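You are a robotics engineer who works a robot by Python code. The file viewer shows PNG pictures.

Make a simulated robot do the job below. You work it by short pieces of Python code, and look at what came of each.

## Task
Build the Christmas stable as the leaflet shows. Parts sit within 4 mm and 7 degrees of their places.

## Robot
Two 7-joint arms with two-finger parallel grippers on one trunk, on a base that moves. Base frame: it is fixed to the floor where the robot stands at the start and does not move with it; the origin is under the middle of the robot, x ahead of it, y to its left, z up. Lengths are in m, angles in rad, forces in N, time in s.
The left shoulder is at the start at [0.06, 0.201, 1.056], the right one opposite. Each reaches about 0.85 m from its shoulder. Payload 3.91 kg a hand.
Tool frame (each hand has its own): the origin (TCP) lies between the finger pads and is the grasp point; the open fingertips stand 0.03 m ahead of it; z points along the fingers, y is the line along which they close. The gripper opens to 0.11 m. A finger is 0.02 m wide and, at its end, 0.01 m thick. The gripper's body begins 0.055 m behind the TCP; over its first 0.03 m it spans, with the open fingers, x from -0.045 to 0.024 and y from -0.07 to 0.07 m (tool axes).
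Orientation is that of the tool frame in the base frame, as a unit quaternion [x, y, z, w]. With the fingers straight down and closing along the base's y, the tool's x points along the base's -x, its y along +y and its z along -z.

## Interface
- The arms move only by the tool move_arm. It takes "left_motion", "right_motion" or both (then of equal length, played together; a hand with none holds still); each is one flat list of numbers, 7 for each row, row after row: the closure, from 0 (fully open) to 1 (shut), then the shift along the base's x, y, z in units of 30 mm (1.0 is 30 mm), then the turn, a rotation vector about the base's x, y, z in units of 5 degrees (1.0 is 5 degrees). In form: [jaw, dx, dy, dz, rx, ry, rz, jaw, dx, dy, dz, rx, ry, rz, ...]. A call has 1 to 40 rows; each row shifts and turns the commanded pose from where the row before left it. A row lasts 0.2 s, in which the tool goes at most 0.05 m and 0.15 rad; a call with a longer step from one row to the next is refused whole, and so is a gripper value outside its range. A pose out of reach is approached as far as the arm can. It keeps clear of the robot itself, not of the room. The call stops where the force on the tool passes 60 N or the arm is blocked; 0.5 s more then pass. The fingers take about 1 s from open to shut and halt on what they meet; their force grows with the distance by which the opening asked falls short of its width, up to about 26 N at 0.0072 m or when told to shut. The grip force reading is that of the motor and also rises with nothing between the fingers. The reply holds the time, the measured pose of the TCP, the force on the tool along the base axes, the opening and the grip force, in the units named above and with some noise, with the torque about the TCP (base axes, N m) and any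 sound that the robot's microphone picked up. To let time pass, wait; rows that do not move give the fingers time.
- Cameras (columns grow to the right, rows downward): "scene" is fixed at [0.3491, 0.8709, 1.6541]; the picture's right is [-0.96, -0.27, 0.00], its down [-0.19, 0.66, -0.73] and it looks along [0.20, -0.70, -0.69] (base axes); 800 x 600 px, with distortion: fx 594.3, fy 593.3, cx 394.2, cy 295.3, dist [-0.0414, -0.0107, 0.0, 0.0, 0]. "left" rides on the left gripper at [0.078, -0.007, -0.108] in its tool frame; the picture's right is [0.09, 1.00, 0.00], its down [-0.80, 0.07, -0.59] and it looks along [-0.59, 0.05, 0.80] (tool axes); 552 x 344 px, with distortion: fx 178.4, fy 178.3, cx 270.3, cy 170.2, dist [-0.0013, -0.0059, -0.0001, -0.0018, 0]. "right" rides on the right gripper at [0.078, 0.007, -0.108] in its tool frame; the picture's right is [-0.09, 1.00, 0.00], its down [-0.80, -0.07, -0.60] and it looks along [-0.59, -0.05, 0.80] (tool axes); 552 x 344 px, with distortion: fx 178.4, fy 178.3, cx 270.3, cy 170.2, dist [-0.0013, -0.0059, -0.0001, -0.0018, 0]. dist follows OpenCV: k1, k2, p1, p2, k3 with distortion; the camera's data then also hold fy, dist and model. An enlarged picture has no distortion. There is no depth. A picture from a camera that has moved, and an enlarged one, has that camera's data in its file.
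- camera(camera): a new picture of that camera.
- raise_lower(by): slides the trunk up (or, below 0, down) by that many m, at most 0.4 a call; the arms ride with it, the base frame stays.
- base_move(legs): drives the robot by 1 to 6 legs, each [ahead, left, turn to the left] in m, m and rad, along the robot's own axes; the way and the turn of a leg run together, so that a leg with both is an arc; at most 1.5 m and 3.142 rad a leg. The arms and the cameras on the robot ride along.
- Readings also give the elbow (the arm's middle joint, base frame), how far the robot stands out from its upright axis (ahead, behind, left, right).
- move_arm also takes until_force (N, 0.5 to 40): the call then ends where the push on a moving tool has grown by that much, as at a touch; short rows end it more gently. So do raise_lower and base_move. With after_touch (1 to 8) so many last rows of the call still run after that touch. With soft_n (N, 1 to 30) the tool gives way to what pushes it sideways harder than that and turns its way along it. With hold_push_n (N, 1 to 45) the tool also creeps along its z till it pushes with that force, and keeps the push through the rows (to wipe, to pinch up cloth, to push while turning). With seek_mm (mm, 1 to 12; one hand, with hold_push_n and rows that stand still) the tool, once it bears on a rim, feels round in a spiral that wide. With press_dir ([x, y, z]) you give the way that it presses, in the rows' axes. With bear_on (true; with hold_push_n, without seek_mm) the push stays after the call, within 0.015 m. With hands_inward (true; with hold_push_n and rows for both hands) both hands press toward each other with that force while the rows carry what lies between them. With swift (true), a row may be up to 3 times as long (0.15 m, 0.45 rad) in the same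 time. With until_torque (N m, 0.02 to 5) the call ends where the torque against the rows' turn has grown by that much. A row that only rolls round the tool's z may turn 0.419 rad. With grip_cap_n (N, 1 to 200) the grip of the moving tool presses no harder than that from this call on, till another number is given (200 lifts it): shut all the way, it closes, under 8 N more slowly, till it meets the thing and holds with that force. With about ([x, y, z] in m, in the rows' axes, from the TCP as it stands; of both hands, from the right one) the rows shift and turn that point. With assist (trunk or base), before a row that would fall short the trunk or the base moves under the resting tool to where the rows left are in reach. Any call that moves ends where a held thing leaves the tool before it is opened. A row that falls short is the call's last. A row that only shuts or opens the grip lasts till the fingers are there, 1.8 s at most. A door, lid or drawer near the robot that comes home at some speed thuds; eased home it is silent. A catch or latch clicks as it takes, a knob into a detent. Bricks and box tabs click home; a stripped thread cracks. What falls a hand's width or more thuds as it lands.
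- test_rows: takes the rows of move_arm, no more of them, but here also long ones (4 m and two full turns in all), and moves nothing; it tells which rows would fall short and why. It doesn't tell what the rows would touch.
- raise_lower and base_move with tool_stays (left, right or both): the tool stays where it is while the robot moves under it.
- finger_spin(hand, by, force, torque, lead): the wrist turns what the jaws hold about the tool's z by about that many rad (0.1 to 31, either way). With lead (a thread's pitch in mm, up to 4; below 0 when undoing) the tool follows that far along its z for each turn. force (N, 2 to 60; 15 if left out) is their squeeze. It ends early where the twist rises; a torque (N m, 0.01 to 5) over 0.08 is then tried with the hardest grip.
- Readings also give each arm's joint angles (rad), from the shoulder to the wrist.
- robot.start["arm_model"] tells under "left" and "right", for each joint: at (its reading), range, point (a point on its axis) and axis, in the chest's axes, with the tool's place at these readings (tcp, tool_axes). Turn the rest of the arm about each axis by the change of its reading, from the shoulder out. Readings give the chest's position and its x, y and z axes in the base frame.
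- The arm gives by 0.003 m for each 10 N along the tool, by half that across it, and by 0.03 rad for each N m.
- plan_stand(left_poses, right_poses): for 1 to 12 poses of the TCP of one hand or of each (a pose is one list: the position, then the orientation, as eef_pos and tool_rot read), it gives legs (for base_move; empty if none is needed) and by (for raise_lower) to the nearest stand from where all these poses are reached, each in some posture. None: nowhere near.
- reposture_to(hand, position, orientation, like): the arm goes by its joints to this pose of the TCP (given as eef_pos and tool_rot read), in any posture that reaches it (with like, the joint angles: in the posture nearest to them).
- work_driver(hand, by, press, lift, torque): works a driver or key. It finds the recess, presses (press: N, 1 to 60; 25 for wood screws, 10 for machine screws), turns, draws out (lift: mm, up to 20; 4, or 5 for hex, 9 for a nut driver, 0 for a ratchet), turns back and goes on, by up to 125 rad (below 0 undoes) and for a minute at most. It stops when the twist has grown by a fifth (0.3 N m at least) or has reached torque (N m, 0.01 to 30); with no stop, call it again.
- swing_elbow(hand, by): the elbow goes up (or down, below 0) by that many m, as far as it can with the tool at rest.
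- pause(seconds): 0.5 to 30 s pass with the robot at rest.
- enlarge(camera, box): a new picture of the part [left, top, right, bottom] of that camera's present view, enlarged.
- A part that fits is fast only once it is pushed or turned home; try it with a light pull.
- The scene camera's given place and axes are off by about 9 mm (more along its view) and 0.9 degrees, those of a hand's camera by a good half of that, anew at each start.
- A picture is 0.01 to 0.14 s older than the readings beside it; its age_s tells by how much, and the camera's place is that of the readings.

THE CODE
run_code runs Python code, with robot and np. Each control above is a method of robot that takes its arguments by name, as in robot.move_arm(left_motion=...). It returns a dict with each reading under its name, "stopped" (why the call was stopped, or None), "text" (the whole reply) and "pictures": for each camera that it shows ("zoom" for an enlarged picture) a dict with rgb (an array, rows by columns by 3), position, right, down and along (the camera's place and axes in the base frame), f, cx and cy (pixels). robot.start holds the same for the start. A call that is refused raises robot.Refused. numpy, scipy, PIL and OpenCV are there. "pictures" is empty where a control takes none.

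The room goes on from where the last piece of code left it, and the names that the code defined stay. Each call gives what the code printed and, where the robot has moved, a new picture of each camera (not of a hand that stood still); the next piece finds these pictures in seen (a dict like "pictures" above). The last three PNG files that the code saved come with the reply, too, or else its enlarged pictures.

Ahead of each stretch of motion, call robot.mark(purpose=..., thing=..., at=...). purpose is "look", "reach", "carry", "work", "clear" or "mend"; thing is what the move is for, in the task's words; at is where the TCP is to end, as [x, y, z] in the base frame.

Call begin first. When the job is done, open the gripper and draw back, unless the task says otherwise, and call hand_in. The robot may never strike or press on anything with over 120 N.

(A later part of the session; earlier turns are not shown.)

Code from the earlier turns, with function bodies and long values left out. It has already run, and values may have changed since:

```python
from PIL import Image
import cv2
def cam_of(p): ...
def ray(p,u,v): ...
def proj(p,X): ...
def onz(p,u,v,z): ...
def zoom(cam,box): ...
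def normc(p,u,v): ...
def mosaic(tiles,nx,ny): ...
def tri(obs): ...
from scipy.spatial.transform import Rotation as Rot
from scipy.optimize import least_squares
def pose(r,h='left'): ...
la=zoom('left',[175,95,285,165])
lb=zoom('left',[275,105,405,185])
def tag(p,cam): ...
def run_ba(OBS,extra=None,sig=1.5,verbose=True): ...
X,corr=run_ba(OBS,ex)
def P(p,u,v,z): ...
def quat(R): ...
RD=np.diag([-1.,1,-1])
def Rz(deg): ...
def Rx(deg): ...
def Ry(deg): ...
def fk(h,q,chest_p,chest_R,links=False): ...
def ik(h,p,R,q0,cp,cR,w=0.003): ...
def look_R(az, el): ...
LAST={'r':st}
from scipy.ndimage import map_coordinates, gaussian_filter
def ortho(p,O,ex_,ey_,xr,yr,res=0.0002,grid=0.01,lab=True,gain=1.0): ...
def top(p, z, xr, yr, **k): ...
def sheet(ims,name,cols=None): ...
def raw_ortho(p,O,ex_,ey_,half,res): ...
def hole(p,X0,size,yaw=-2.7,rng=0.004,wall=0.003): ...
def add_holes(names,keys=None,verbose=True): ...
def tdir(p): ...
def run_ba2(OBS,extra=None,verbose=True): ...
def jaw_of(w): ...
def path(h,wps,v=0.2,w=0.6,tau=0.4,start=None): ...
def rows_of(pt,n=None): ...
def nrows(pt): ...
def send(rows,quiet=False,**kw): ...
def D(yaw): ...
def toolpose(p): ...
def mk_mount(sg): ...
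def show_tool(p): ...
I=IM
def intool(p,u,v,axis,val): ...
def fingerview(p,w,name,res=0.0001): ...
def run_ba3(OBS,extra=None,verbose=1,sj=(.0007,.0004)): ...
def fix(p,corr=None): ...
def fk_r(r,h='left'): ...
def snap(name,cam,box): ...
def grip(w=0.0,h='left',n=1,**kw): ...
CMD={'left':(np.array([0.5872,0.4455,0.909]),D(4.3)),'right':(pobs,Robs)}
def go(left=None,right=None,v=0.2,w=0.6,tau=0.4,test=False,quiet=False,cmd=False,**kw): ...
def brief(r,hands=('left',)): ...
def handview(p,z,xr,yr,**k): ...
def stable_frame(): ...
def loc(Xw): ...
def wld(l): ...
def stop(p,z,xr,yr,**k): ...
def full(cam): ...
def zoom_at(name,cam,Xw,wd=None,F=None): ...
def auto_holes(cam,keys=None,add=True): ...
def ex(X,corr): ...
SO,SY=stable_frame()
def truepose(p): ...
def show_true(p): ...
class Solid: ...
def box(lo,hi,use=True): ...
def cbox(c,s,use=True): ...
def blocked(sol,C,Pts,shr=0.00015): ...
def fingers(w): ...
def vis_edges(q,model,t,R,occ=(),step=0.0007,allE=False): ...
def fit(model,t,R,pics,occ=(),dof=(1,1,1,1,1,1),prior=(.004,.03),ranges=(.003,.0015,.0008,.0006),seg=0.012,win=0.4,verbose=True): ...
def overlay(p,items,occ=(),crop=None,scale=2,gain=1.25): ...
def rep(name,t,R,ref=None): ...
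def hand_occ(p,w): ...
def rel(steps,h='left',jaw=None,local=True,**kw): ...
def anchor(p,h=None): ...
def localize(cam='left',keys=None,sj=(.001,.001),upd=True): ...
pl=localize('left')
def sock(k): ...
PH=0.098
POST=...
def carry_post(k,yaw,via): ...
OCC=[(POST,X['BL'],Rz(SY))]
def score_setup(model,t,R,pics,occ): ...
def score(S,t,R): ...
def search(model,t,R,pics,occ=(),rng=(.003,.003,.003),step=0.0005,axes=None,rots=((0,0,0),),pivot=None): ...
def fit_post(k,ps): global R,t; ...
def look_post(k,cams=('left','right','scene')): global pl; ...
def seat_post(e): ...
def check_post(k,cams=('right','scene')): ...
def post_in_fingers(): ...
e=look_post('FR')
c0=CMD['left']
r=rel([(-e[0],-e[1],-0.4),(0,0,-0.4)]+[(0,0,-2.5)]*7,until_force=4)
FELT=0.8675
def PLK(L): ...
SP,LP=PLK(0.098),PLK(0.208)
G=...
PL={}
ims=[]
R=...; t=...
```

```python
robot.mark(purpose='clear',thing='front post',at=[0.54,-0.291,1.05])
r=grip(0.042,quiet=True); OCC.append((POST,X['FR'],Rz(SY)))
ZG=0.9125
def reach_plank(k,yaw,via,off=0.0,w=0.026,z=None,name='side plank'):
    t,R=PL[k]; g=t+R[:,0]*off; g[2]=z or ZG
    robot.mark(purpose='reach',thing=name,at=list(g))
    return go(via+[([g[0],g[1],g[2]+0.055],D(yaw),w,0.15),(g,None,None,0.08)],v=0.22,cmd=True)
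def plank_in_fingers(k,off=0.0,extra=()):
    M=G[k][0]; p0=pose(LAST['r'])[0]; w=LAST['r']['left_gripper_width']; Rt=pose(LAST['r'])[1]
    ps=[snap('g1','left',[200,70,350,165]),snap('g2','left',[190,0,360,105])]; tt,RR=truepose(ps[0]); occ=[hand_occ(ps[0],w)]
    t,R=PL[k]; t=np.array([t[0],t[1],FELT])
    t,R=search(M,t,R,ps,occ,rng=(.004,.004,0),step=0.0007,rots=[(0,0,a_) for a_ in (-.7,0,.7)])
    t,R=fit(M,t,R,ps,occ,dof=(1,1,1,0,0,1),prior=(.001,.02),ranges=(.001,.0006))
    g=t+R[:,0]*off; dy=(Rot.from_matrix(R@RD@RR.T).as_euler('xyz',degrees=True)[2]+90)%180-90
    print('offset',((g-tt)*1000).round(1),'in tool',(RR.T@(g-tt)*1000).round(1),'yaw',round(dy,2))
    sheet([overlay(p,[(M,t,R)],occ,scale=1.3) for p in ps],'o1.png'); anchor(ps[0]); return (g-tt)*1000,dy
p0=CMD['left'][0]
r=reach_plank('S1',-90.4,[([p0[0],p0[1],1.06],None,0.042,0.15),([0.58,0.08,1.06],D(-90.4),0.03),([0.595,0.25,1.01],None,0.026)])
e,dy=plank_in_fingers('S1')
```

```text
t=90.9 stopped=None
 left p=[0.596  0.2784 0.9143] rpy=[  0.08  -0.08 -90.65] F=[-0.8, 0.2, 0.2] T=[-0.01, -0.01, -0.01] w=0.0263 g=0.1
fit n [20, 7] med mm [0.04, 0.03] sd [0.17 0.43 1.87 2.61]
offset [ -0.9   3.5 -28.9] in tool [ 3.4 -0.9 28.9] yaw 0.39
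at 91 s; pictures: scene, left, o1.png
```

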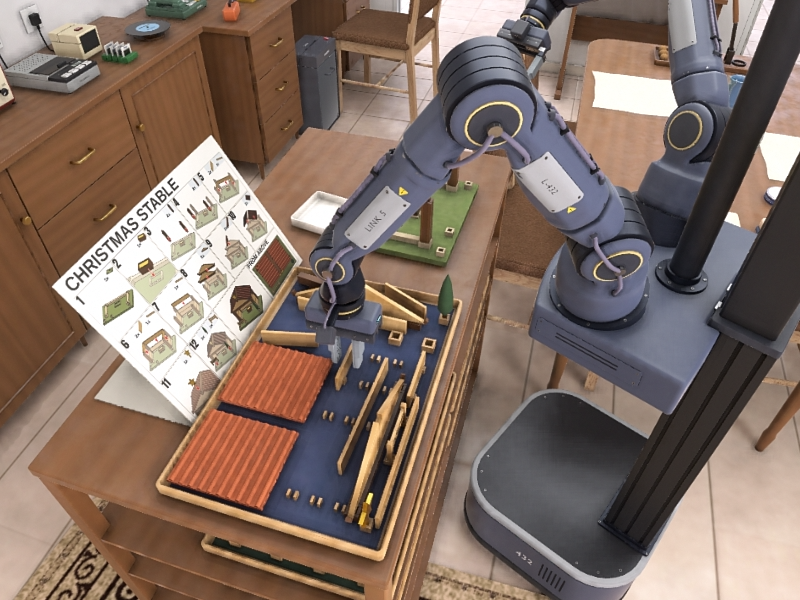

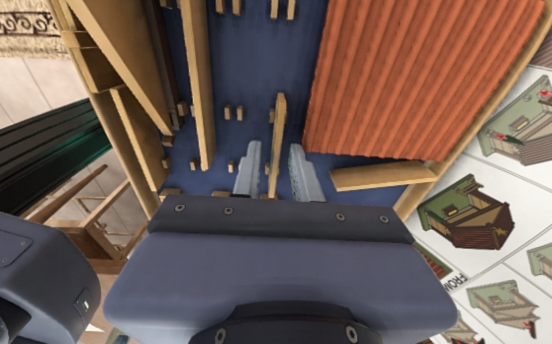

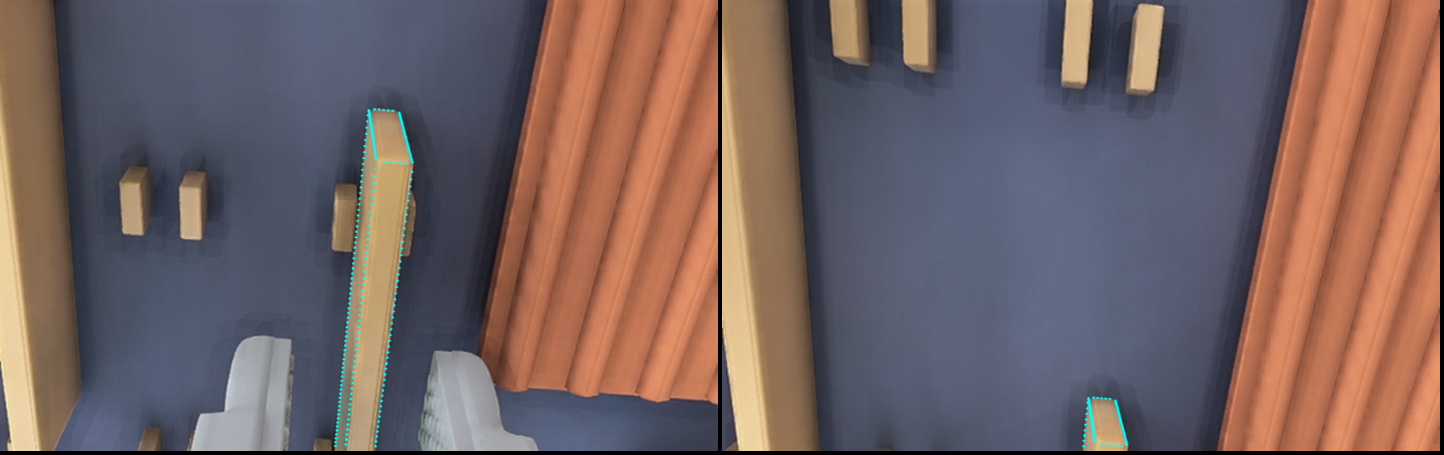

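```python
import inspect
def fit(model,t,R,pics,occ=(),dof=(1,1,1,1,1,1),prior=(.004,.03),ranges=(.003,.0015,.0008,.0006),seg=0.012,win=0.4,verbose=True,pivot=None):
    t0,R0=np.array(t,float),R.copy(); x=np.zeros(6); qs=[fix(p) for p in pics]; dof=np.array(dof,bool)
    pri=np.array([prior[0]]*3+[prior[1]]*3) if len(prior)==2 else np.array(prior); pv=t0 if pivot is None else np.array(pivot)
    gs=[cv2.GaussianBlur(np.sqrt(p['rgb'].astype(np.float32)),(0,0),0.7) for p in pics]
    def TR(x):
        dR=Rot.from_rotvec(x[3:]).as_matrix(); return pv+dR@(t0-pv)+x[:3],dR@R0
    for rg in ranges:
        t,R=TR(x); M=[]
        for qi,(q,g) in enumerate(zip(qs,gs)):
            for Pm,uv,sil in vis_edges(q,model,t,R,occ):
                dv=uv[-1]-uv[0]
                if np.linalg.norm(dv)<3: continue
                nrm=np.array([-dv[1],dv[0]])/np.linalg.norm(dv); sc=q['f']/((Pm[0]@R.T+t-q['position'])@q['along']); rp=max(2.0,rg*sc)
                ns=max(1,int(round(len(Pm)*0.0007/seg)))
                for idx in np.array_split(np.arange(len(Pm)),ns):
                    offs=np.arange(-rp-1,rp+1.01,0.25); pp=(uv[idx][:,None,:]+offs[None,:,None]*nrm).astype(np.float32)
                    pr=cv2.remap(g,pp[...,0],pp[...,1],cv2.INTER_LINEAR,borderMode=cv2.BORDER_REPLICATE).mean(0)
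                    gm=np.linalg.norm(np.gradient(pr,axis=0),axis=1)*4; gm=gaussian_filter(gm,1.5); sc_=gm*np.exp(-0.5*(offs/(0.8*rp))**2)
                    pk=[k for k in range(1,len(gm)-1) if gm[k]>=gm[k-1] and gm[k]>gm[k+1]]
                    if not pk: continue
                    k=max(pk,key=lambda k:sc_[k])
                    if gm[k]<0.1: continue
                    o=offs[k]+0.25*0.5*(gm[k-1]-gm[k+1])/(gm[k-1]-2*gm[k]+gm[k+1]-1e-9); Pc=Pm[idx].mean(0)
                    wt=min(1,gm[k]/0.6)*(1 if sil else win)*min(1,len(idx)/8)**0.5/max(1,ns/3)**0.5
                    M.append((qi,Pc,nrm,proj(q,Pc@R.T+t)@nrm+o,wt/np.hypot(0.5,0.00015*sc),sc))
        if not M: print('no edges'); return t,R
        qi=np.array([m[0] for m in M]); Pc=np.array([m[1] for m in M]); N=np.array([m[2] for m in M]); tg=np.array([m[3] for m in M]); W=np.array([m[4] for m in M]); SC=np.array([m[5] for m in M])
        fs=1.5 if rg<0.002 else 4
        def f(y,raw=False):
            xx=np.zeros(6); xx[dof]=y; t,R=TR(xx); e=np.zeros(len(M))
            for k,q in enumerate(qs):
                m=qi==k
                if m.any(): e[m]=(proj(q,Pc[m]@R.T+t)*N[m]).sum(1)-tg[m]
            if raw: return e
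            e=e*W; return np.concatenate([np.sign(e)*fs*np.sqrt(np.log1p((e/fs)**2)),(xx/pri)[dof]])
        s=least_squares(f,x[dof],x_scale=np.array([.001]*3+[.01]*3)[dof]); x[dof]=s.x
    t,R=TR(x)
    if verbose:
        e=f(s.x,True)/SC*1000; sd=np.sqrt(np.diag(np.linalg.inv(s.jac.T@s.jac)))
        print('fit n',[int((qi==k).sum()) for k in range(len(qs))],'med mm',[round(float(np.median(abs(e[qi==k]))),2) for k in range(len(qs)) if (qi==k).any()],'sd',(sd*1000).round(2))
    return t,R
snap('g3','left',[235,75,327,133])
t3,R3=PL['S3']
sheet([top(I['g3'],0.8975,(0.585,0.607),(0.315,0.335),res=0.00005,grid=0.002), top(I['e3'],0.8975,(0.585,0.607),(0.22,0.34),res=0.00012,grid=0.005)],'o1.png',1)
ortho(I['n3'],t3+R3[:,1]*0.0028,R3[:,0],[0,0,1],(0.056,-0.056),(0.036,-0.005),res=0.0001,grid=0.002).save('o2.png')
t3,R3=PL['L3']
sheet([ortho(I[n],t3+R3[:,1]*0.0028,R3[:,0],[0,0,1],xr,(0.036,-0.005),res=0.0001,grid=0.002) for n,xr in (('n1',(0.115,0.07)),('n1',(-0.07,-0.115)))],'o3.png')
```

```text
at 91 s; pictures: o1.png, o2.png, o3.png
```

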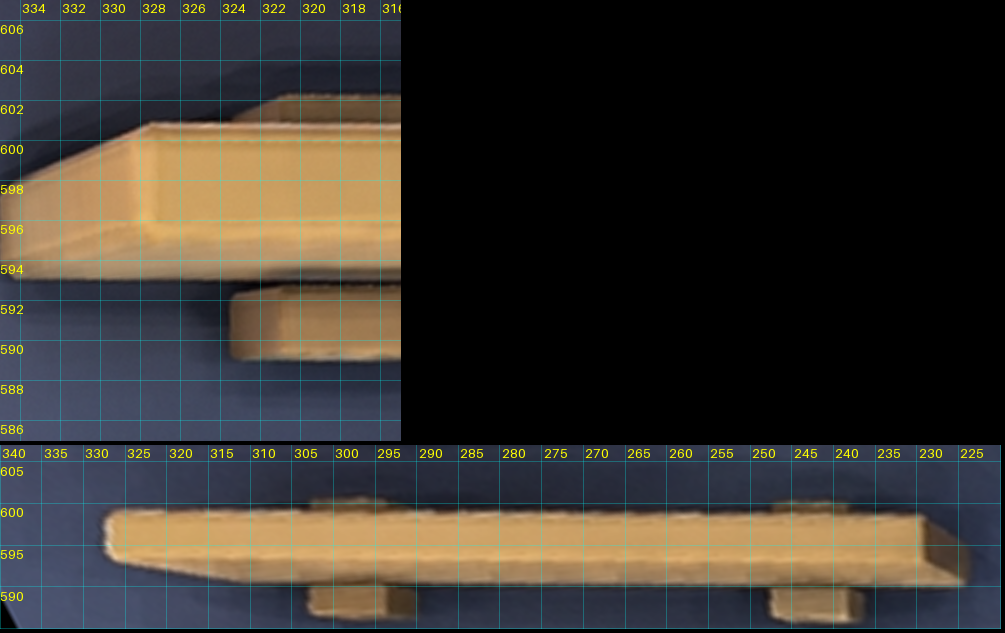

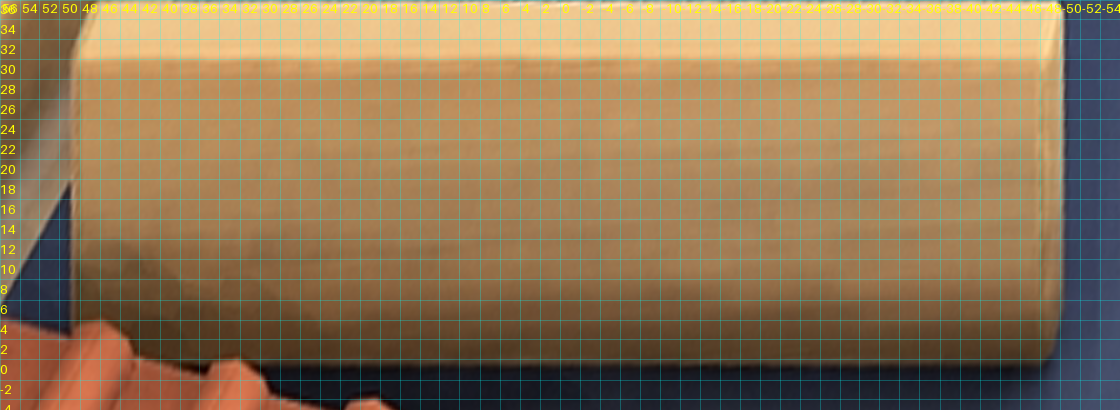

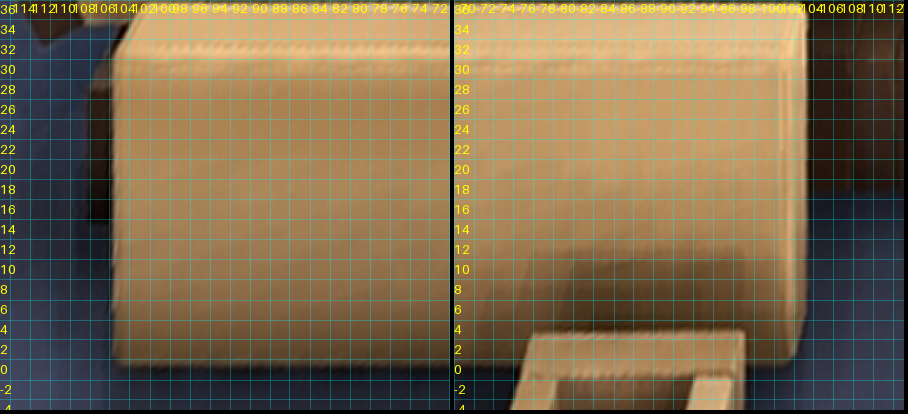

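```python
PHT=0.0312
def PLK(L): return [box([-L/2,-.0028,0],[L/2,.0028,PHT])]
SP,LP=PLK(0.0978),PLK(0.2078)
G={k:((SP if k[0]=='S' else LP),)+v[1:] for k,v in G.items()}
e,dy=plank_in_fingers('S1')
def close_on(e,dy,wmin=0.003,wmax=0.0065,dz=0):
    if np.hypot(e[0],e[1])>0.8 or abs(dy)>0.6 or dz: rel([(e[0],e[1],dz,0,0,dy)],local=False,quiet=True)
    r=grip(0.0); assert wmin<r['left_gripper_width']<wmax; return r
r=close_on(e,dy)
snap('g3','left',[225,75,335,145])
```

```text
fit n [22, 9] med mm [0.13, 0.04] sd [0.15 0.24 0.93 3.43]
offset [  0.6  -0.4 -46.9] in tool [-0.5  0.6 46.9] yaw 0.56
t=91.7 stopped=None
 left p=[0.5967 0.2793 0.9147] rpy=[  0.08   0.08 -90.65] F=[-0.2, 0.3, 0.2] T=[-0.01, 0.0, -0.04] w=0.0048 g=25.3 | meanF [[-0.08, 0.01, -0.07]]
at 92 s; pictures: scene, left, o1.png
```

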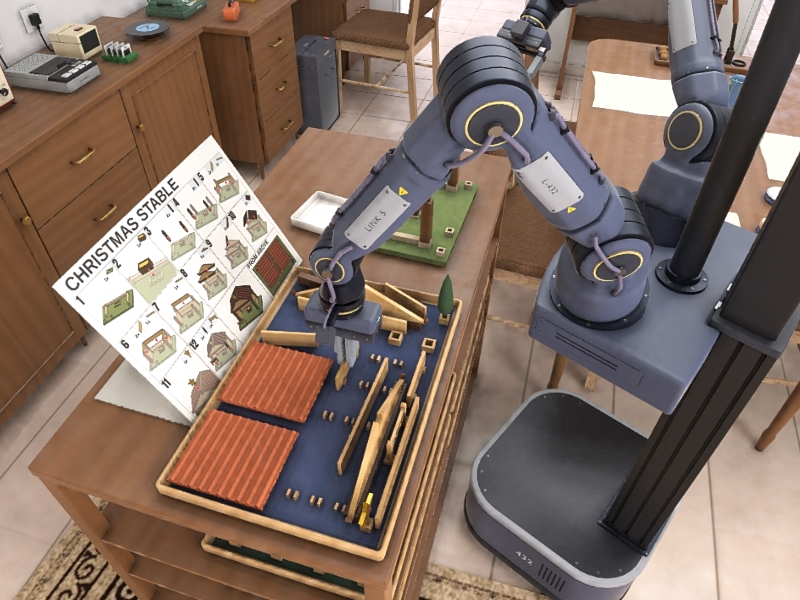

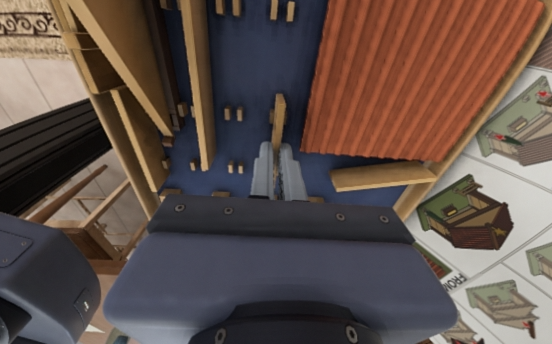

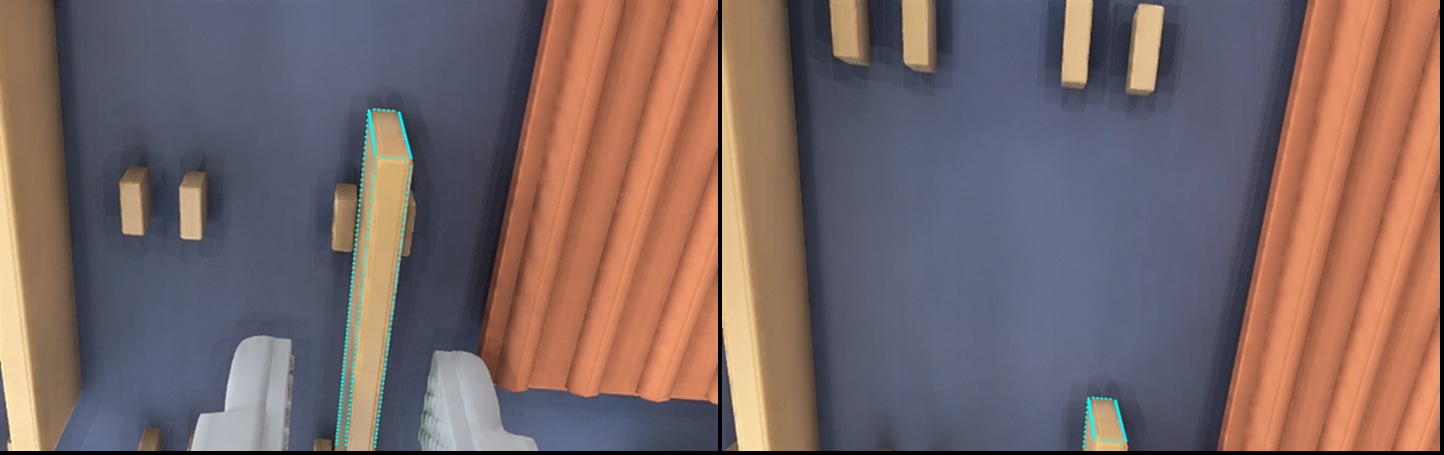

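```python
PP={k:(X[k].copy(),Rz(SY)) for k in ('BL','BR','FL','FR')}
WALL={'R':('FR','BR'),'L':('FL','BL'),'B':('BR','BL')}
def top_of(k): return PP[k][0]+PP[k][1]@np.array([0,0,PH])
def carry_plank(wall,yaw,via,off=0.0,drop=0.047,name='side plank'):
    a_,b_=WALL[wall]; mid=(top_of(a_)+top_of(b_))/2; Rt=D(yaw); tgt=mid-Rt[:,0]*off; tgt[2]=mid[2]+0.010+0.005+drop; p0=CMD['left'][0]
    robot.mark(purpose='carry',thing=name,at=list(tgt))
    return go([(p0+[0,0,0.02],None,None,0.08)]+via+[(tgt+[0,0,0.025],Rt),(tgt,Rt,None,0.07)],cmd=True)
def fit_posts(ks,ps,occ,verbose=True):
    for k in ks:
        o=[(POST,*PP[j]) for j in PP if j!=k]+occ
        t,R=fit(POST,*PP[k],ps,o,prior=(.0005,.0005,.0002,.008,.008,.02),ranges=(.0012,.0007,.0005),verbose=verbose); PP[k]=(t,R)
        print(k,'foot',(loc(t)*1000).round(2),'top',(loc(top_of(k))*1000).round(2),'rpy',Rot.from_matrix(Rz(-SY)@R).as_euler('xyz',degrees=True).round(2))
r=carry_plank('R',SY,[([0.596,0.27,1.0],None),([0.598,0.08,1.08],D(-45)),([0.597,-0.2,1.08],D(SY))])
pl=localize('left'); pr=localize('right'); 
if pl is not None: show_true(pl)
a_,b_=WALL['R']; mid=(top_of(a_)+top_of(b_))/2
ps=[zoom_at('p1','left',top_of(a_)+[0.015,0,0.01],wd=130),zoom_at('p2','right',top_of(a_)+[0.02,0,0.01]),zoom_at('p3','right',top_of(b_)+[-0.02,0,0.01]),zoom_at('p4','scene',mid+[0,0,-0.02])]
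sheet([Image.fromarray(p['rgb']) for p in ps],'o1.png',2)
```

```text
t=96.7 stopped=None
 left p=[ 0.5955 -0.2945  1.0475] rpy=[-0.    0.23 -2.06] F=[-0.2, 0.7, 0.2] T=[0.01, 0.02, 0.01] w=0.0048 g=26.6
f1 [-1.66 -0.01] [9.  8.9] 0.94; f2 [-1.45 -0.12] [8.9 8.9] 0.94; tr [-0.99 -0.41] [8.6 8.5] 0.96; 
left jit [-0.07 -0.24 -2.42  0.95  0.4  -0.41] res 0.5
f1 [-0.03  0.01] [8.8 8.5] 0.93; f2 [-0.02 -0.29] [8.9 8.4] 0.94; tr [-0.   -0.13] [8.7 8.6] 0.95; 
right jit [-0.08 -0.01 -0.46  0.15 -0.14 -0.28] res 0.4
true tool [ 0.5954 -0.2947  1.0469] local [   0.05 -111.95  156.68] [0.07 0.31 0.1 ]
at 97 s; pictures: scene, left, o1.png
```

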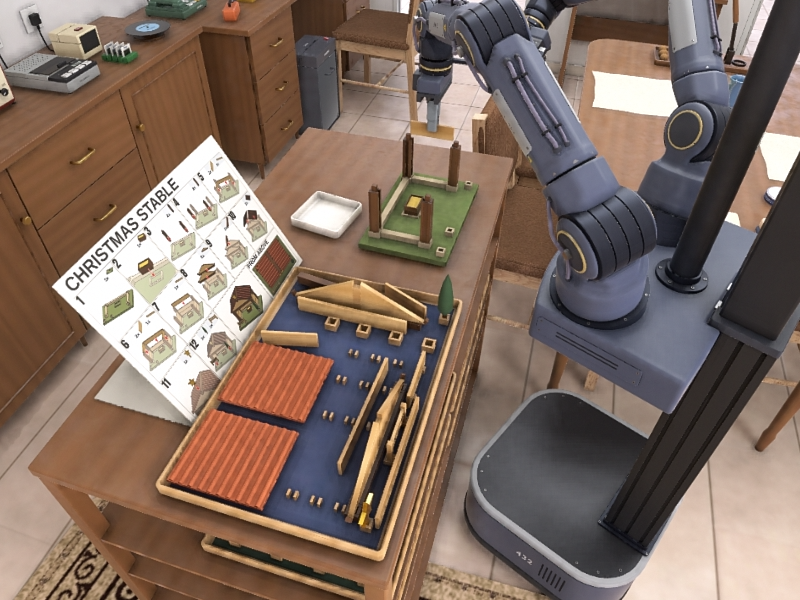

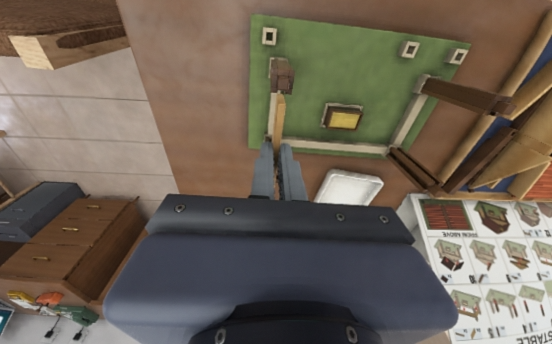

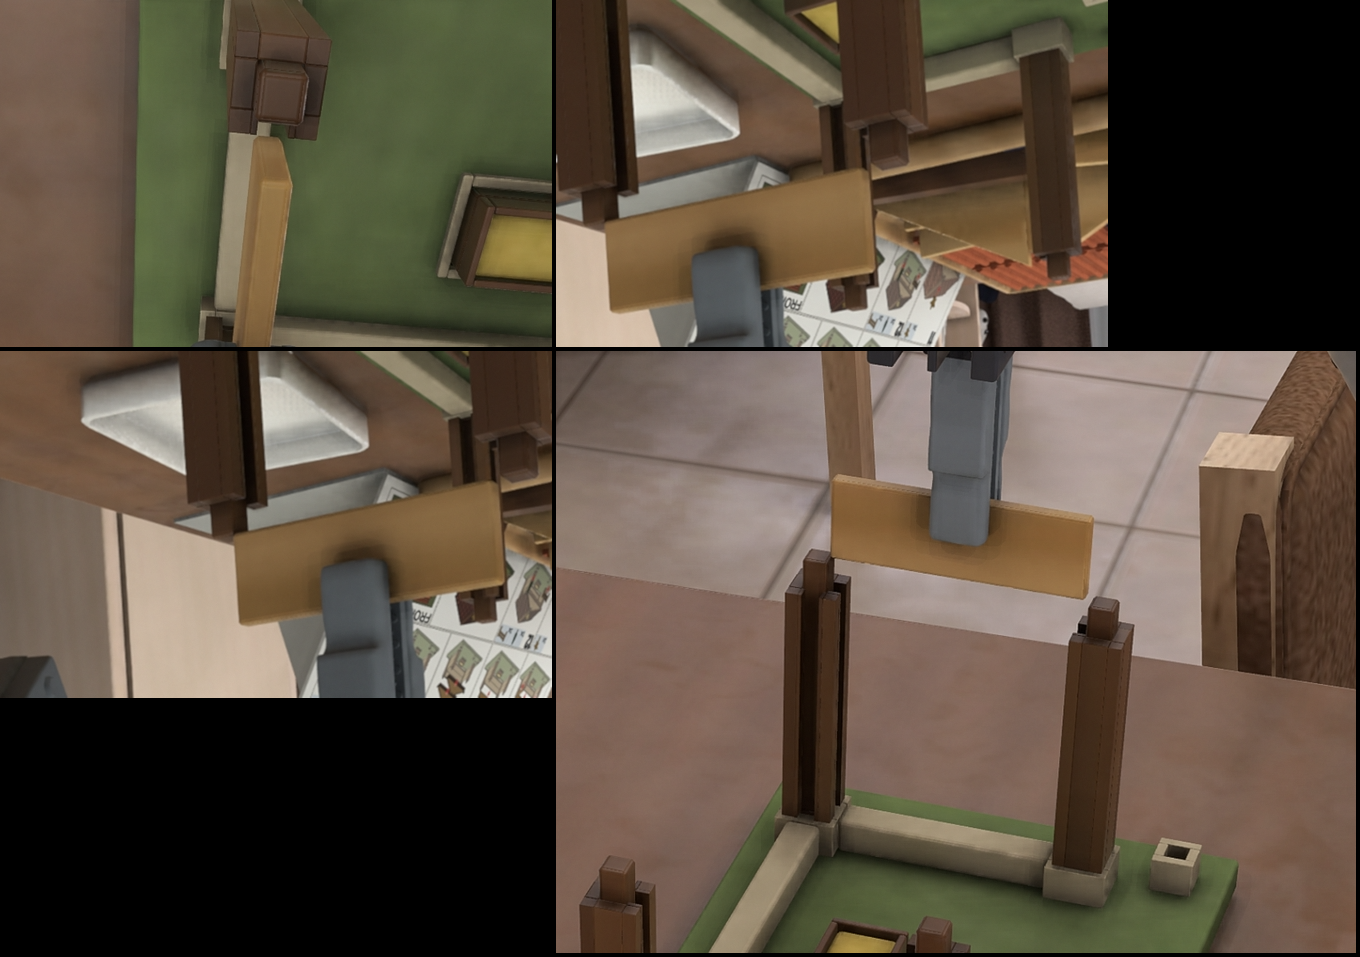

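```python
def fit_plank(M,wall,ps,off=0.0,drop=0.047,extra_occ=()):
    global t,R
    a_,b_=WALL[wall]; tt,RR=truepose(ps[0]); occ=[hand_occ(ps[0],0.0056)]+list(extra_occ)
    R0=RR@RD.T; t0=tt+RR@np.array([off,0,drop])
    fit_posts((a_,b_),ps,occ+[(M,t0,R0)])
    po=[(POST,*PP[j]) for j in PP]
    t,R=search(M,t0,R0,ps,occ+po,rng=(.003,.001,.003),axes=R0)
    t,R=fit(M,t,R,ps,occ+po,prior=(.001,.001,.001,.006,.006,.006),ranges=(.001,.0006,.0005))
    L=np.ptp(M[0].V[:,0]); ends=[t+R@np.array([s*L/2,0,0]) for s in (-1,1)]
    if np.linalg.norm(ends[0]-top_of(a_))>np.linalg.norm(ends[1]-top_of(a_)): ends=ends[::-1]
    u=top_of(b_)-top_of(a_); u[2]=0; gap=np.linalg.norm(u)-0.010; u/=np.linalg.norm(u); n=np.cross([0,0,1],u); B=np.stack([u,n,[0,0,1]],1)
    ea=B.T@(ends[0]-top_of(a_)-u*0.005)*1000; eb=B.T@(ends[1]-top_of(b_)+u*0.005)*1000
    m=(ea+eb)/2; d=Rz(SY).T@B@np.array([-m[0],-m[1],0]); yaw=-np.degrees((eb[1]-ea[1])/1000/L); lean=np.degrees(R[:,2]@n)
    print('in hand',(RR.T@(t-tt)*1000).round(1),'gap',round(gap*1000,2),'| end',a_,ea.round(2),'end',b_,eb.round(2),'lean',round(lean,2),'=> move',d.round(2),'yaw',round(yaw,2))
    sheet([overlay(p,[(M,t,R),(POST,*PP[a_]),(POST,*PP[b_])],occ,crop=30,scale=1.5 if p['cam']=='scene' else 1.3) for p in ps],'o1.png',3 if len(ps)>4 else 2)
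    return d,yaw,m[2]
d,yaw,hz=fit_plank(SP,'R',ps)
```

```text
fit n [37, 24, 18, 46] med mm [0.09, 0.13, 0.14, 0.13] sd [0.11 0.15 0.08 1.76 1.44 7.13]
FR foot [ -55.04 -110.19   -0.17] top [ -55.33 -110.24   97.83] rpy [ 0.03 -0.16 -0.14]
fit n [4, 23, 24, 44] med mm [0.29, 0.27, 0.4, 0.17] sd [ 0.12  0.2   0.09  2.87  1.73 10.34]
BR foot [  54.99 -110.06   -0.15] top [  54.86 -110.88   97.84] rpy [ 0.48 -0.08  0.35]
fit n [18, 30, 31, 30] med mm [0.08, 0.05, 0.14, 0.21] sd [0.07 0.09 0.06 3.4  1.68 1.66]
in hand [-1.4 -0.1 47.1] gap 100.18 | end FR [ 2.63 -1.93 11.82] end BR [ 0.25 -0.95 11.57] lean 0.37 => move [-1.43  1.45  0.  ] yaw -0.57
at 97 s; pictures: o1.png
```

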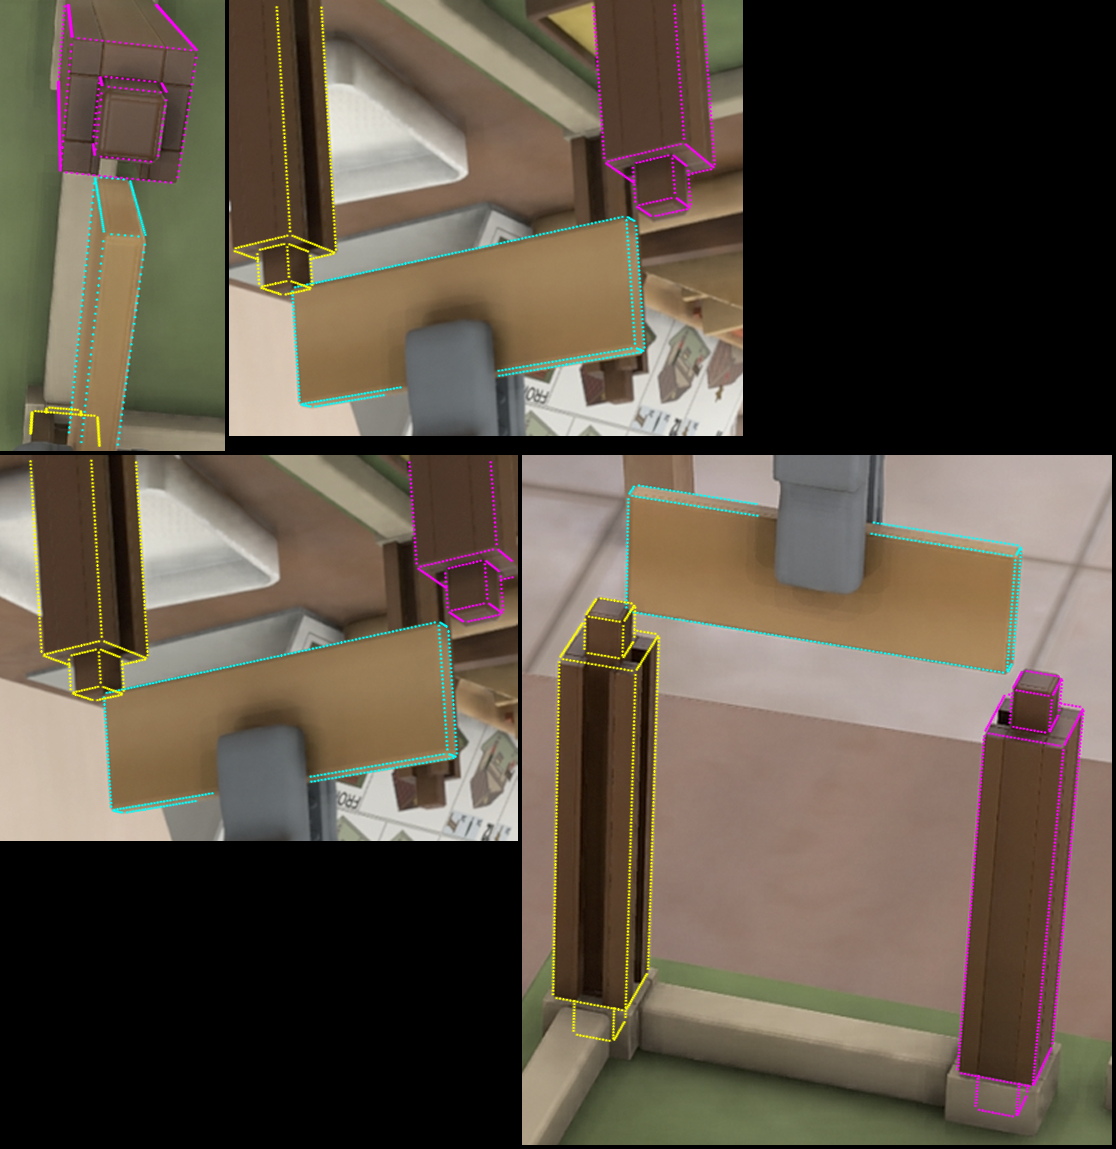

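```python
def slide(d,yaw,hz,depth,F=3):
    """hz: mm above shoulders; depth: mm from shoulders to the seat"""
    global c0
    c0=CMD['left']; z0=LAST['r']['left_eef_pos'][2]
    steps=[(d[0],d[1],-0.3,0,0,yaw),(0,0,-0.3)]; n=int(np.ceil((hz+3)/3)); steps+=[(0,0,-(hz+2.4)/n)]*n
    rest=depth-3-4; m=int(np.ceil(rest/5)); steps+=[(0,0,-rest/m)]*m+[(0,0,-2.3)]*3
    r=rel(steps,until_force=F); dz=(z0-r['left_eef_pos'][2])*1000; print('sank',round(dz,1),'of',round(hz+depth,1))
    if abs(dz-hz-depth)<2.5: CMD['left']=(c0[0]+Rz(SY)@np.array([d[0],d[1],-hz-depth])/1000,Rz(yaw)@c0[1])
    return abs(dz-hz-depth)<2.5
anchor(ps[0])
ok=slide([-1.43,1.7],-0.25,hz,98)
zoom_at('q1','scene',mid+[0,0,-0.05]); zoom_at('q2','right',mid+[0,0,-0.06],wd=130)
```

```text
t=103.1 stopped=stopped in row 29 (left hand): the force on the tool changed by as much as was asked; the commanded pose now lies on the row's line, as far along as the tool got
 left p=[ 0.5926 -0.2933  0.9387] rpy=[ 0.22  0.23 -2.52] F=[-0.6, -0.4, -0.2] T=[0.01, 0.0, 0.04] w=0.0048 g=26.2 | stopped in row 29 (left hand): the force on the tool changed by as much as was asked; the commanded pose now lies on the row's line, as far along as the tool got
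  moved [  -2.9    1.1 -108.8]
sank 108.8 of 109.7
at 103 s; pictures: scene, left, 330_zoom.png, 332_zoom.png
```

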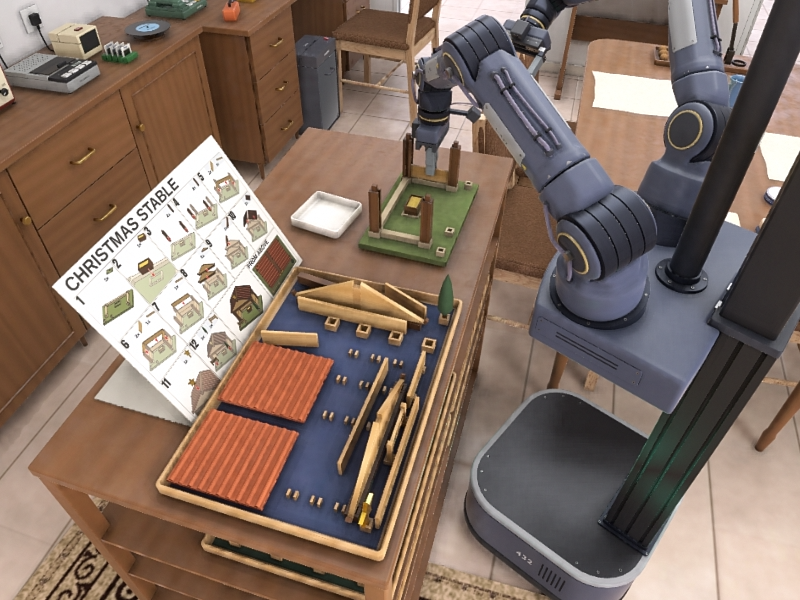

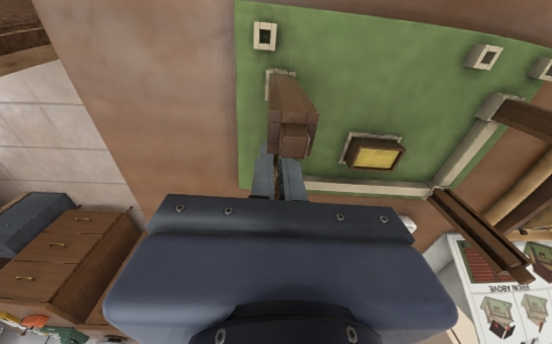

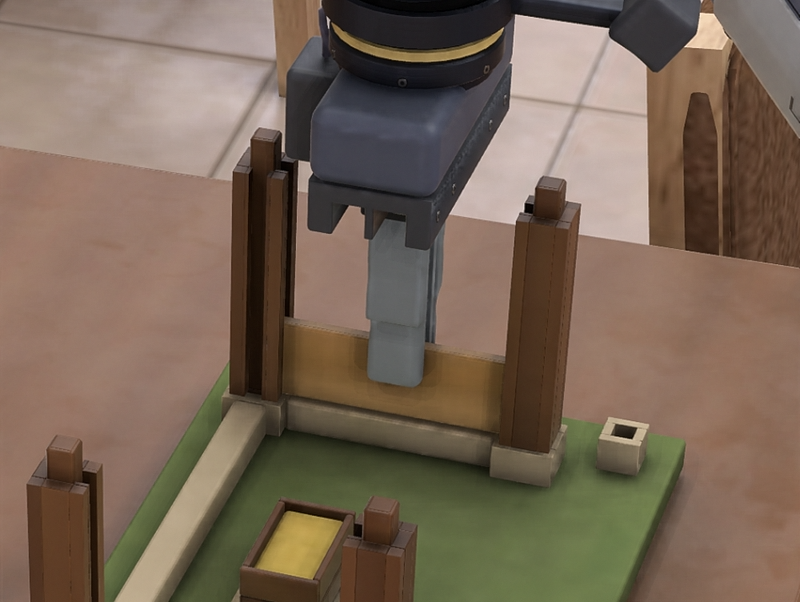

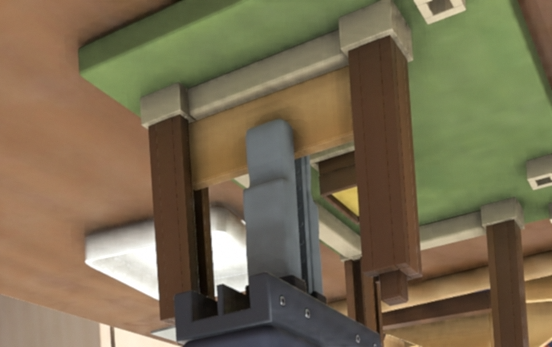

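```python
def leave_plank(name='side plank',z=1.05):
    p0=CMD['left'][0]; robot.mark(purpose='clear',thing=name,at=[p0[0],p0[1],z]); grip(0.022,quiet=True)
    return ([p0[0],p0[1],z],None,0.022,0.16)
PL['S4']=(np.array([0.5428,0.1088,FELT]),Rz(-25.1))
w0=leave_plank()
r=reach_plank('S4',-25.1,[w0,([0.575,-0.03,1.055],D(-15)),([0.54,0.10,1.02],D(-25.1))],off=-0.006,w=0.021,z=0.9145)
e,dy=plank_in_fingers('S4',off=-0.006)
```

```text
t=108.3 stopped=None
 left p=[0.536  0.111  0.9181] rpy=[  0.05  -0.22 -24.96] F=[-0.5, -0.3, 0.5] T=[-0.01, 0.02, 0.01] w=0.022 g=0.1
fit n [22, 4] med mm [0.12, 0.07] sd [0.27 0.13 0.91 3.34]
offset [  0.4  -0.9 -48.5] in tool [-0.7 -0.7 48.5] yaw -0.03
at 108 s; pictures: scene, left, o1.png
```

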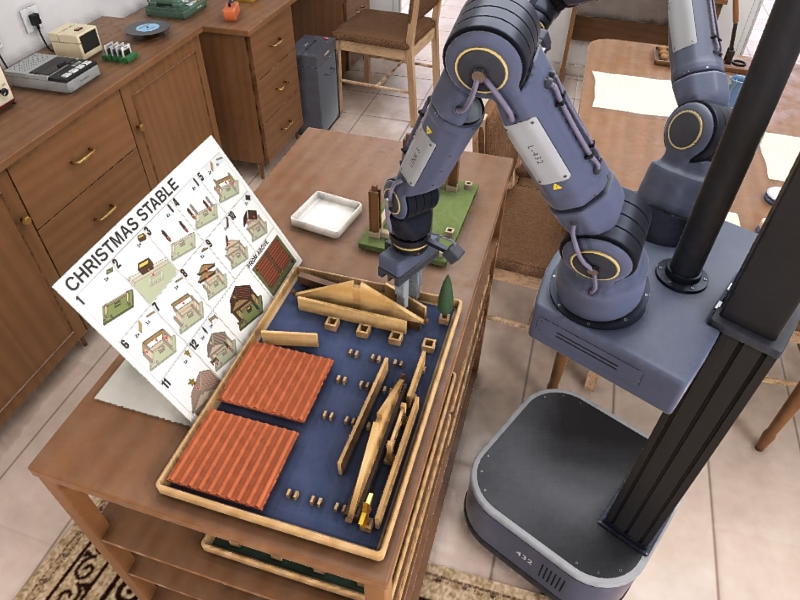

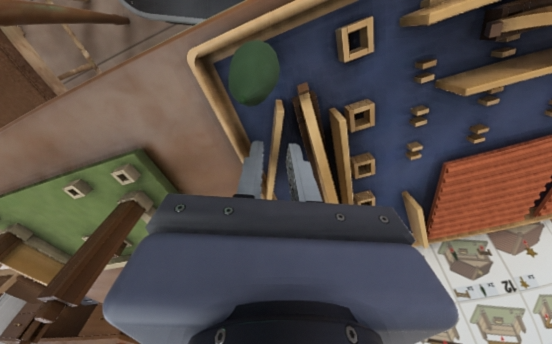

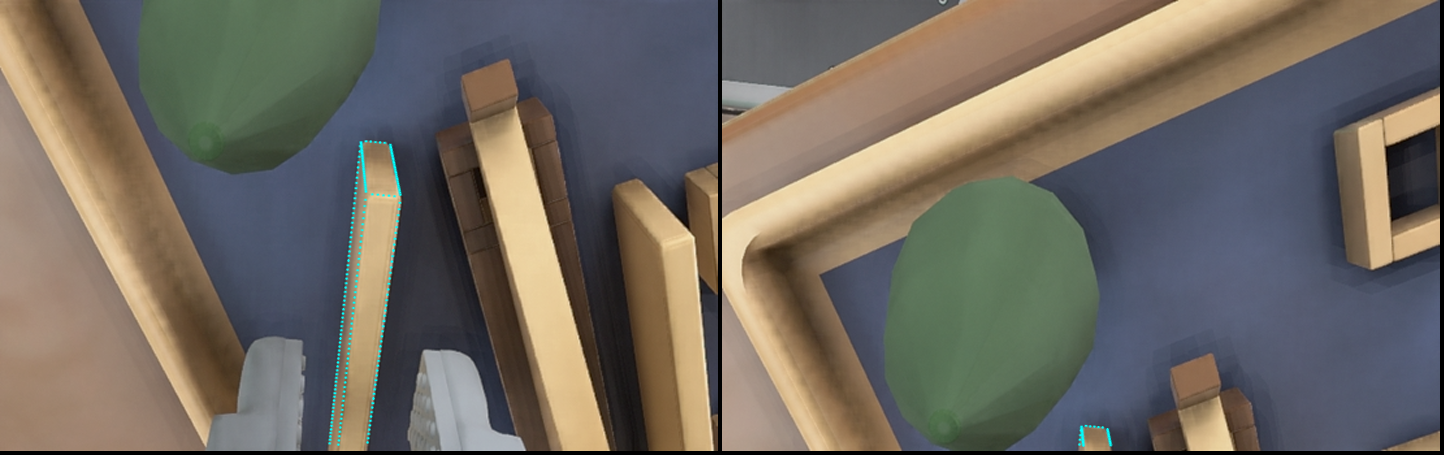

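```python
def fit_posts(ks,ps,occ,verbose=False):
    for k in ks:
        o=[(POST,*PP[j]) for j in PP if j!=k]+occ+DONE
        t,R=fit(POST,PP[k][0],Rz(SY),ps,o,prior=(.0005,.0005,.0002,.0015,.0015,.02),ranges=(.0012,.0007,.0005),verbose=verbose); PP[k]=(t,R)
        print(k,'foot',(loc(t)*1000).round(2),'top',(loc(top_of(k))*1000).round(2),'rpy',Rot.from_matrix(Rz(-SY)@R).as_euler('xyz',degrees=True).round(2))
DONE=[(SP,wld([0,-0.11,0]),Rz(SY))]
def look_side(wall):
    global pl,pr,mid
    pl=localize('left'); pr=localize('right')
    if pl is not None: show_true(pl)
    a_,b_=WALL[wall]; mid=(top_of(a_)+top_of(b_))/2
    return [zoom_at('p1','left',top_of(a_)+[0.015,0,0.01],wd=130),zoom_at('p2','right',mid+[0,0,0.0],wd=105),zoom_at('p4','scene',mid+[0,0,-0.025])]
r=close_on(e,dy,dz=-1.5)
r=carry_plank('L',SY,[([0.536,0.11,0.99],None),([0.57,0.03,1.075],D(-10)),([0.595,-0.06,1.078],D(SY))],off=-0.006)
ps=look_side('L'); d,yaw,hz=fit_plank(SP,'L',ps,off=-0.006)
```

```text
moved [ 1.2 -1.6 -0.1]
t=109.6 stopped=None
 left p=[0.5374 0.1097 0.9179] rpy=[  0.16  -0.2  -25.41] F=[0.2, 0.8, 1.8] T=[-0.01, 0.0, 0.0] w=0.0049 g=26.1 | meanF [[0.02, -0.17, 0.44]]
t=112.5 stopped=None
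 left p=[ 0.5978 -0.0747  1.0516] rpy=[-0.11 -0.   -2.41] F=[0.2, -0.8, -0.6] T=[-0.05, -0.03, 0.01] w=0.0049 g=25.9
f1 [-0.19  0.13] [8.8 8.9] 0.96; f2 [-0.26  0.02] [8.8 8.9] 0.96; tr [-0.69 -0.25] [8.7 8.8] 0.95; 
left jit [ 0.09 -0.05  1.8   0.21 -0.08 -0.43] res 0.7
f1 [-0.04 -0.07] [8.7 8.5] 0.93; f2 [ 0.02 -0.31] [8.9 8.4] 0.94; tr [0.11 0.05] [8.7 8.6] 0.95; 
right jit [ 0.11  0.02 -0.58  0.   -0.3  -0.25] res 0.5
true tool [ 0.5985 -0.0733  1.0497] local [ -5.66 109.4  159.52] [-0.03 -0.03 -0.12]
FL foot [-54.78 110.15  -0.22] top [-54.9  110.24  97.78] rpy [-0.05 -0.07  0.21]
BL foot [ 55.09 110.03   0.03] top [ 54.97 109.97  98.03] rpy [ 0.03 -0.07  0.46]
fit n [18, 29, 32] med mm [0.1, 0.42, 0.1] sd [0.08 0.12 0.09 3.49 2.55 2.62]
in hand [-6.  -0.2 49.5] gap 99.88 | end FL [ 1.33 -0.77 12.53] end BL [-0.75 -1.12 11.7 ] lean 0.22 => move [-0.29  0.95  0.  ] yaw 0.21
at 113 s; pictures: scene, left, o1.png
```

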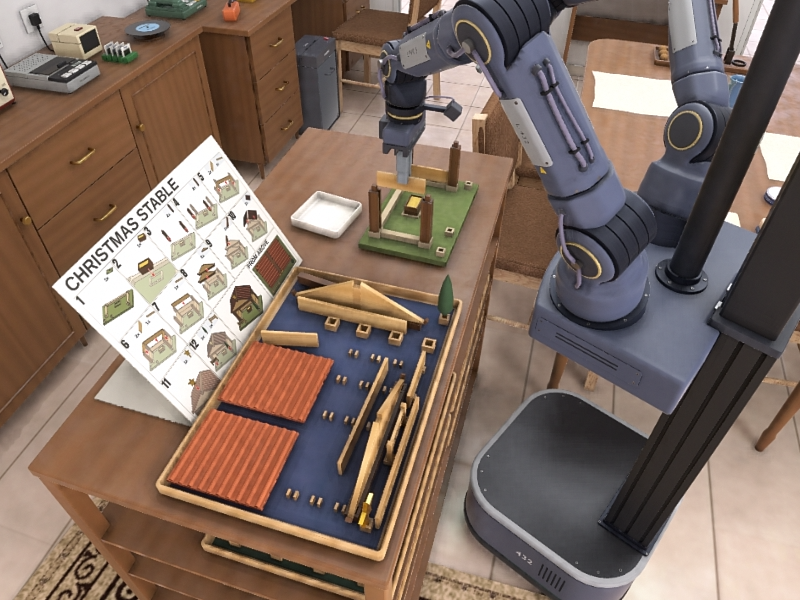

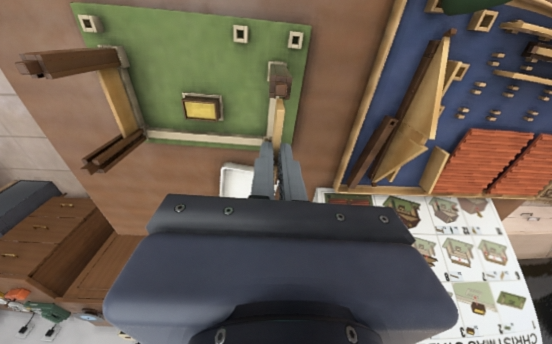

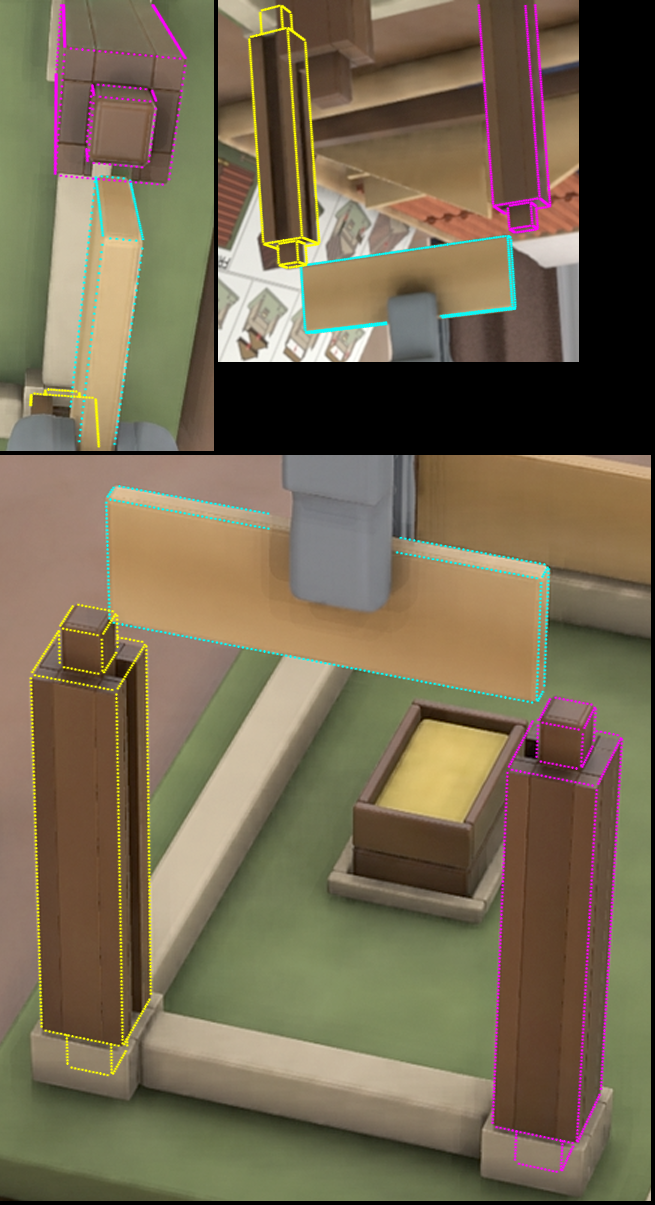

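```python
anchor(ps[0])
ok=slide(d,yaw,hz,97.5)
zoom_at('q1','scene',mid+[0,0,-0.05])
assert ok
DONE.append((SP,wld([0,0.11,0]),Rz(SY)))
w0=leave_plank()
r=reach_plank('L2',-92.3,[w0,([0.58,0.1,1.055],D(-50)),([0.54,0.36,1.02],D(-92.3))],off=0.02,w=0.021,z=0.9125,name='back plank')
e,dy=plank_in_fingers('L2',off=0.02)
Image.fromarray(I['q1']['rgb']).save('o2.png')
```

```text
t=119.1 stopped=stopped in row 30 (left hand): the force on the tool changed by as much as was asked; the commanded pose now lies on the row's line, as far along as the tool got
 left p=[ 0.5973 -0.0718  0.9414] rpy=[ 0.    0.   -2.41] F=[0.0, 0.6, 1.8] T=[0.02, -0.05, 0.04] w=0.0049 g=26.7 | stopped in row 30 (left hand): the force on the tool changed by as much as was asked; the commanded pose now lies on the row's line, as far along as the tool got
  moved [  -0.6    2.9 -110.2]
sank 110.2 of 109.6
t=125.0 stopped=None
 left p=[0.5374 0.3845 0.9139] rpy=[ -0.15  -0.49 -91.94] F=[-0.2, -0.3, 0.1] T=[0.01, -0.03, 0.0] w=0.0219 g=0.1
fit n [20, 18] med mm [0.06, 0.1] sd [0.18 0.08 0.91 2.28]
offset [  0.2   0.9 -45.5] in tool [ 1.2  0.2 45.5] yaw -0.15
at 125 s; pictures: scene, left, o1.png, o2.png
```

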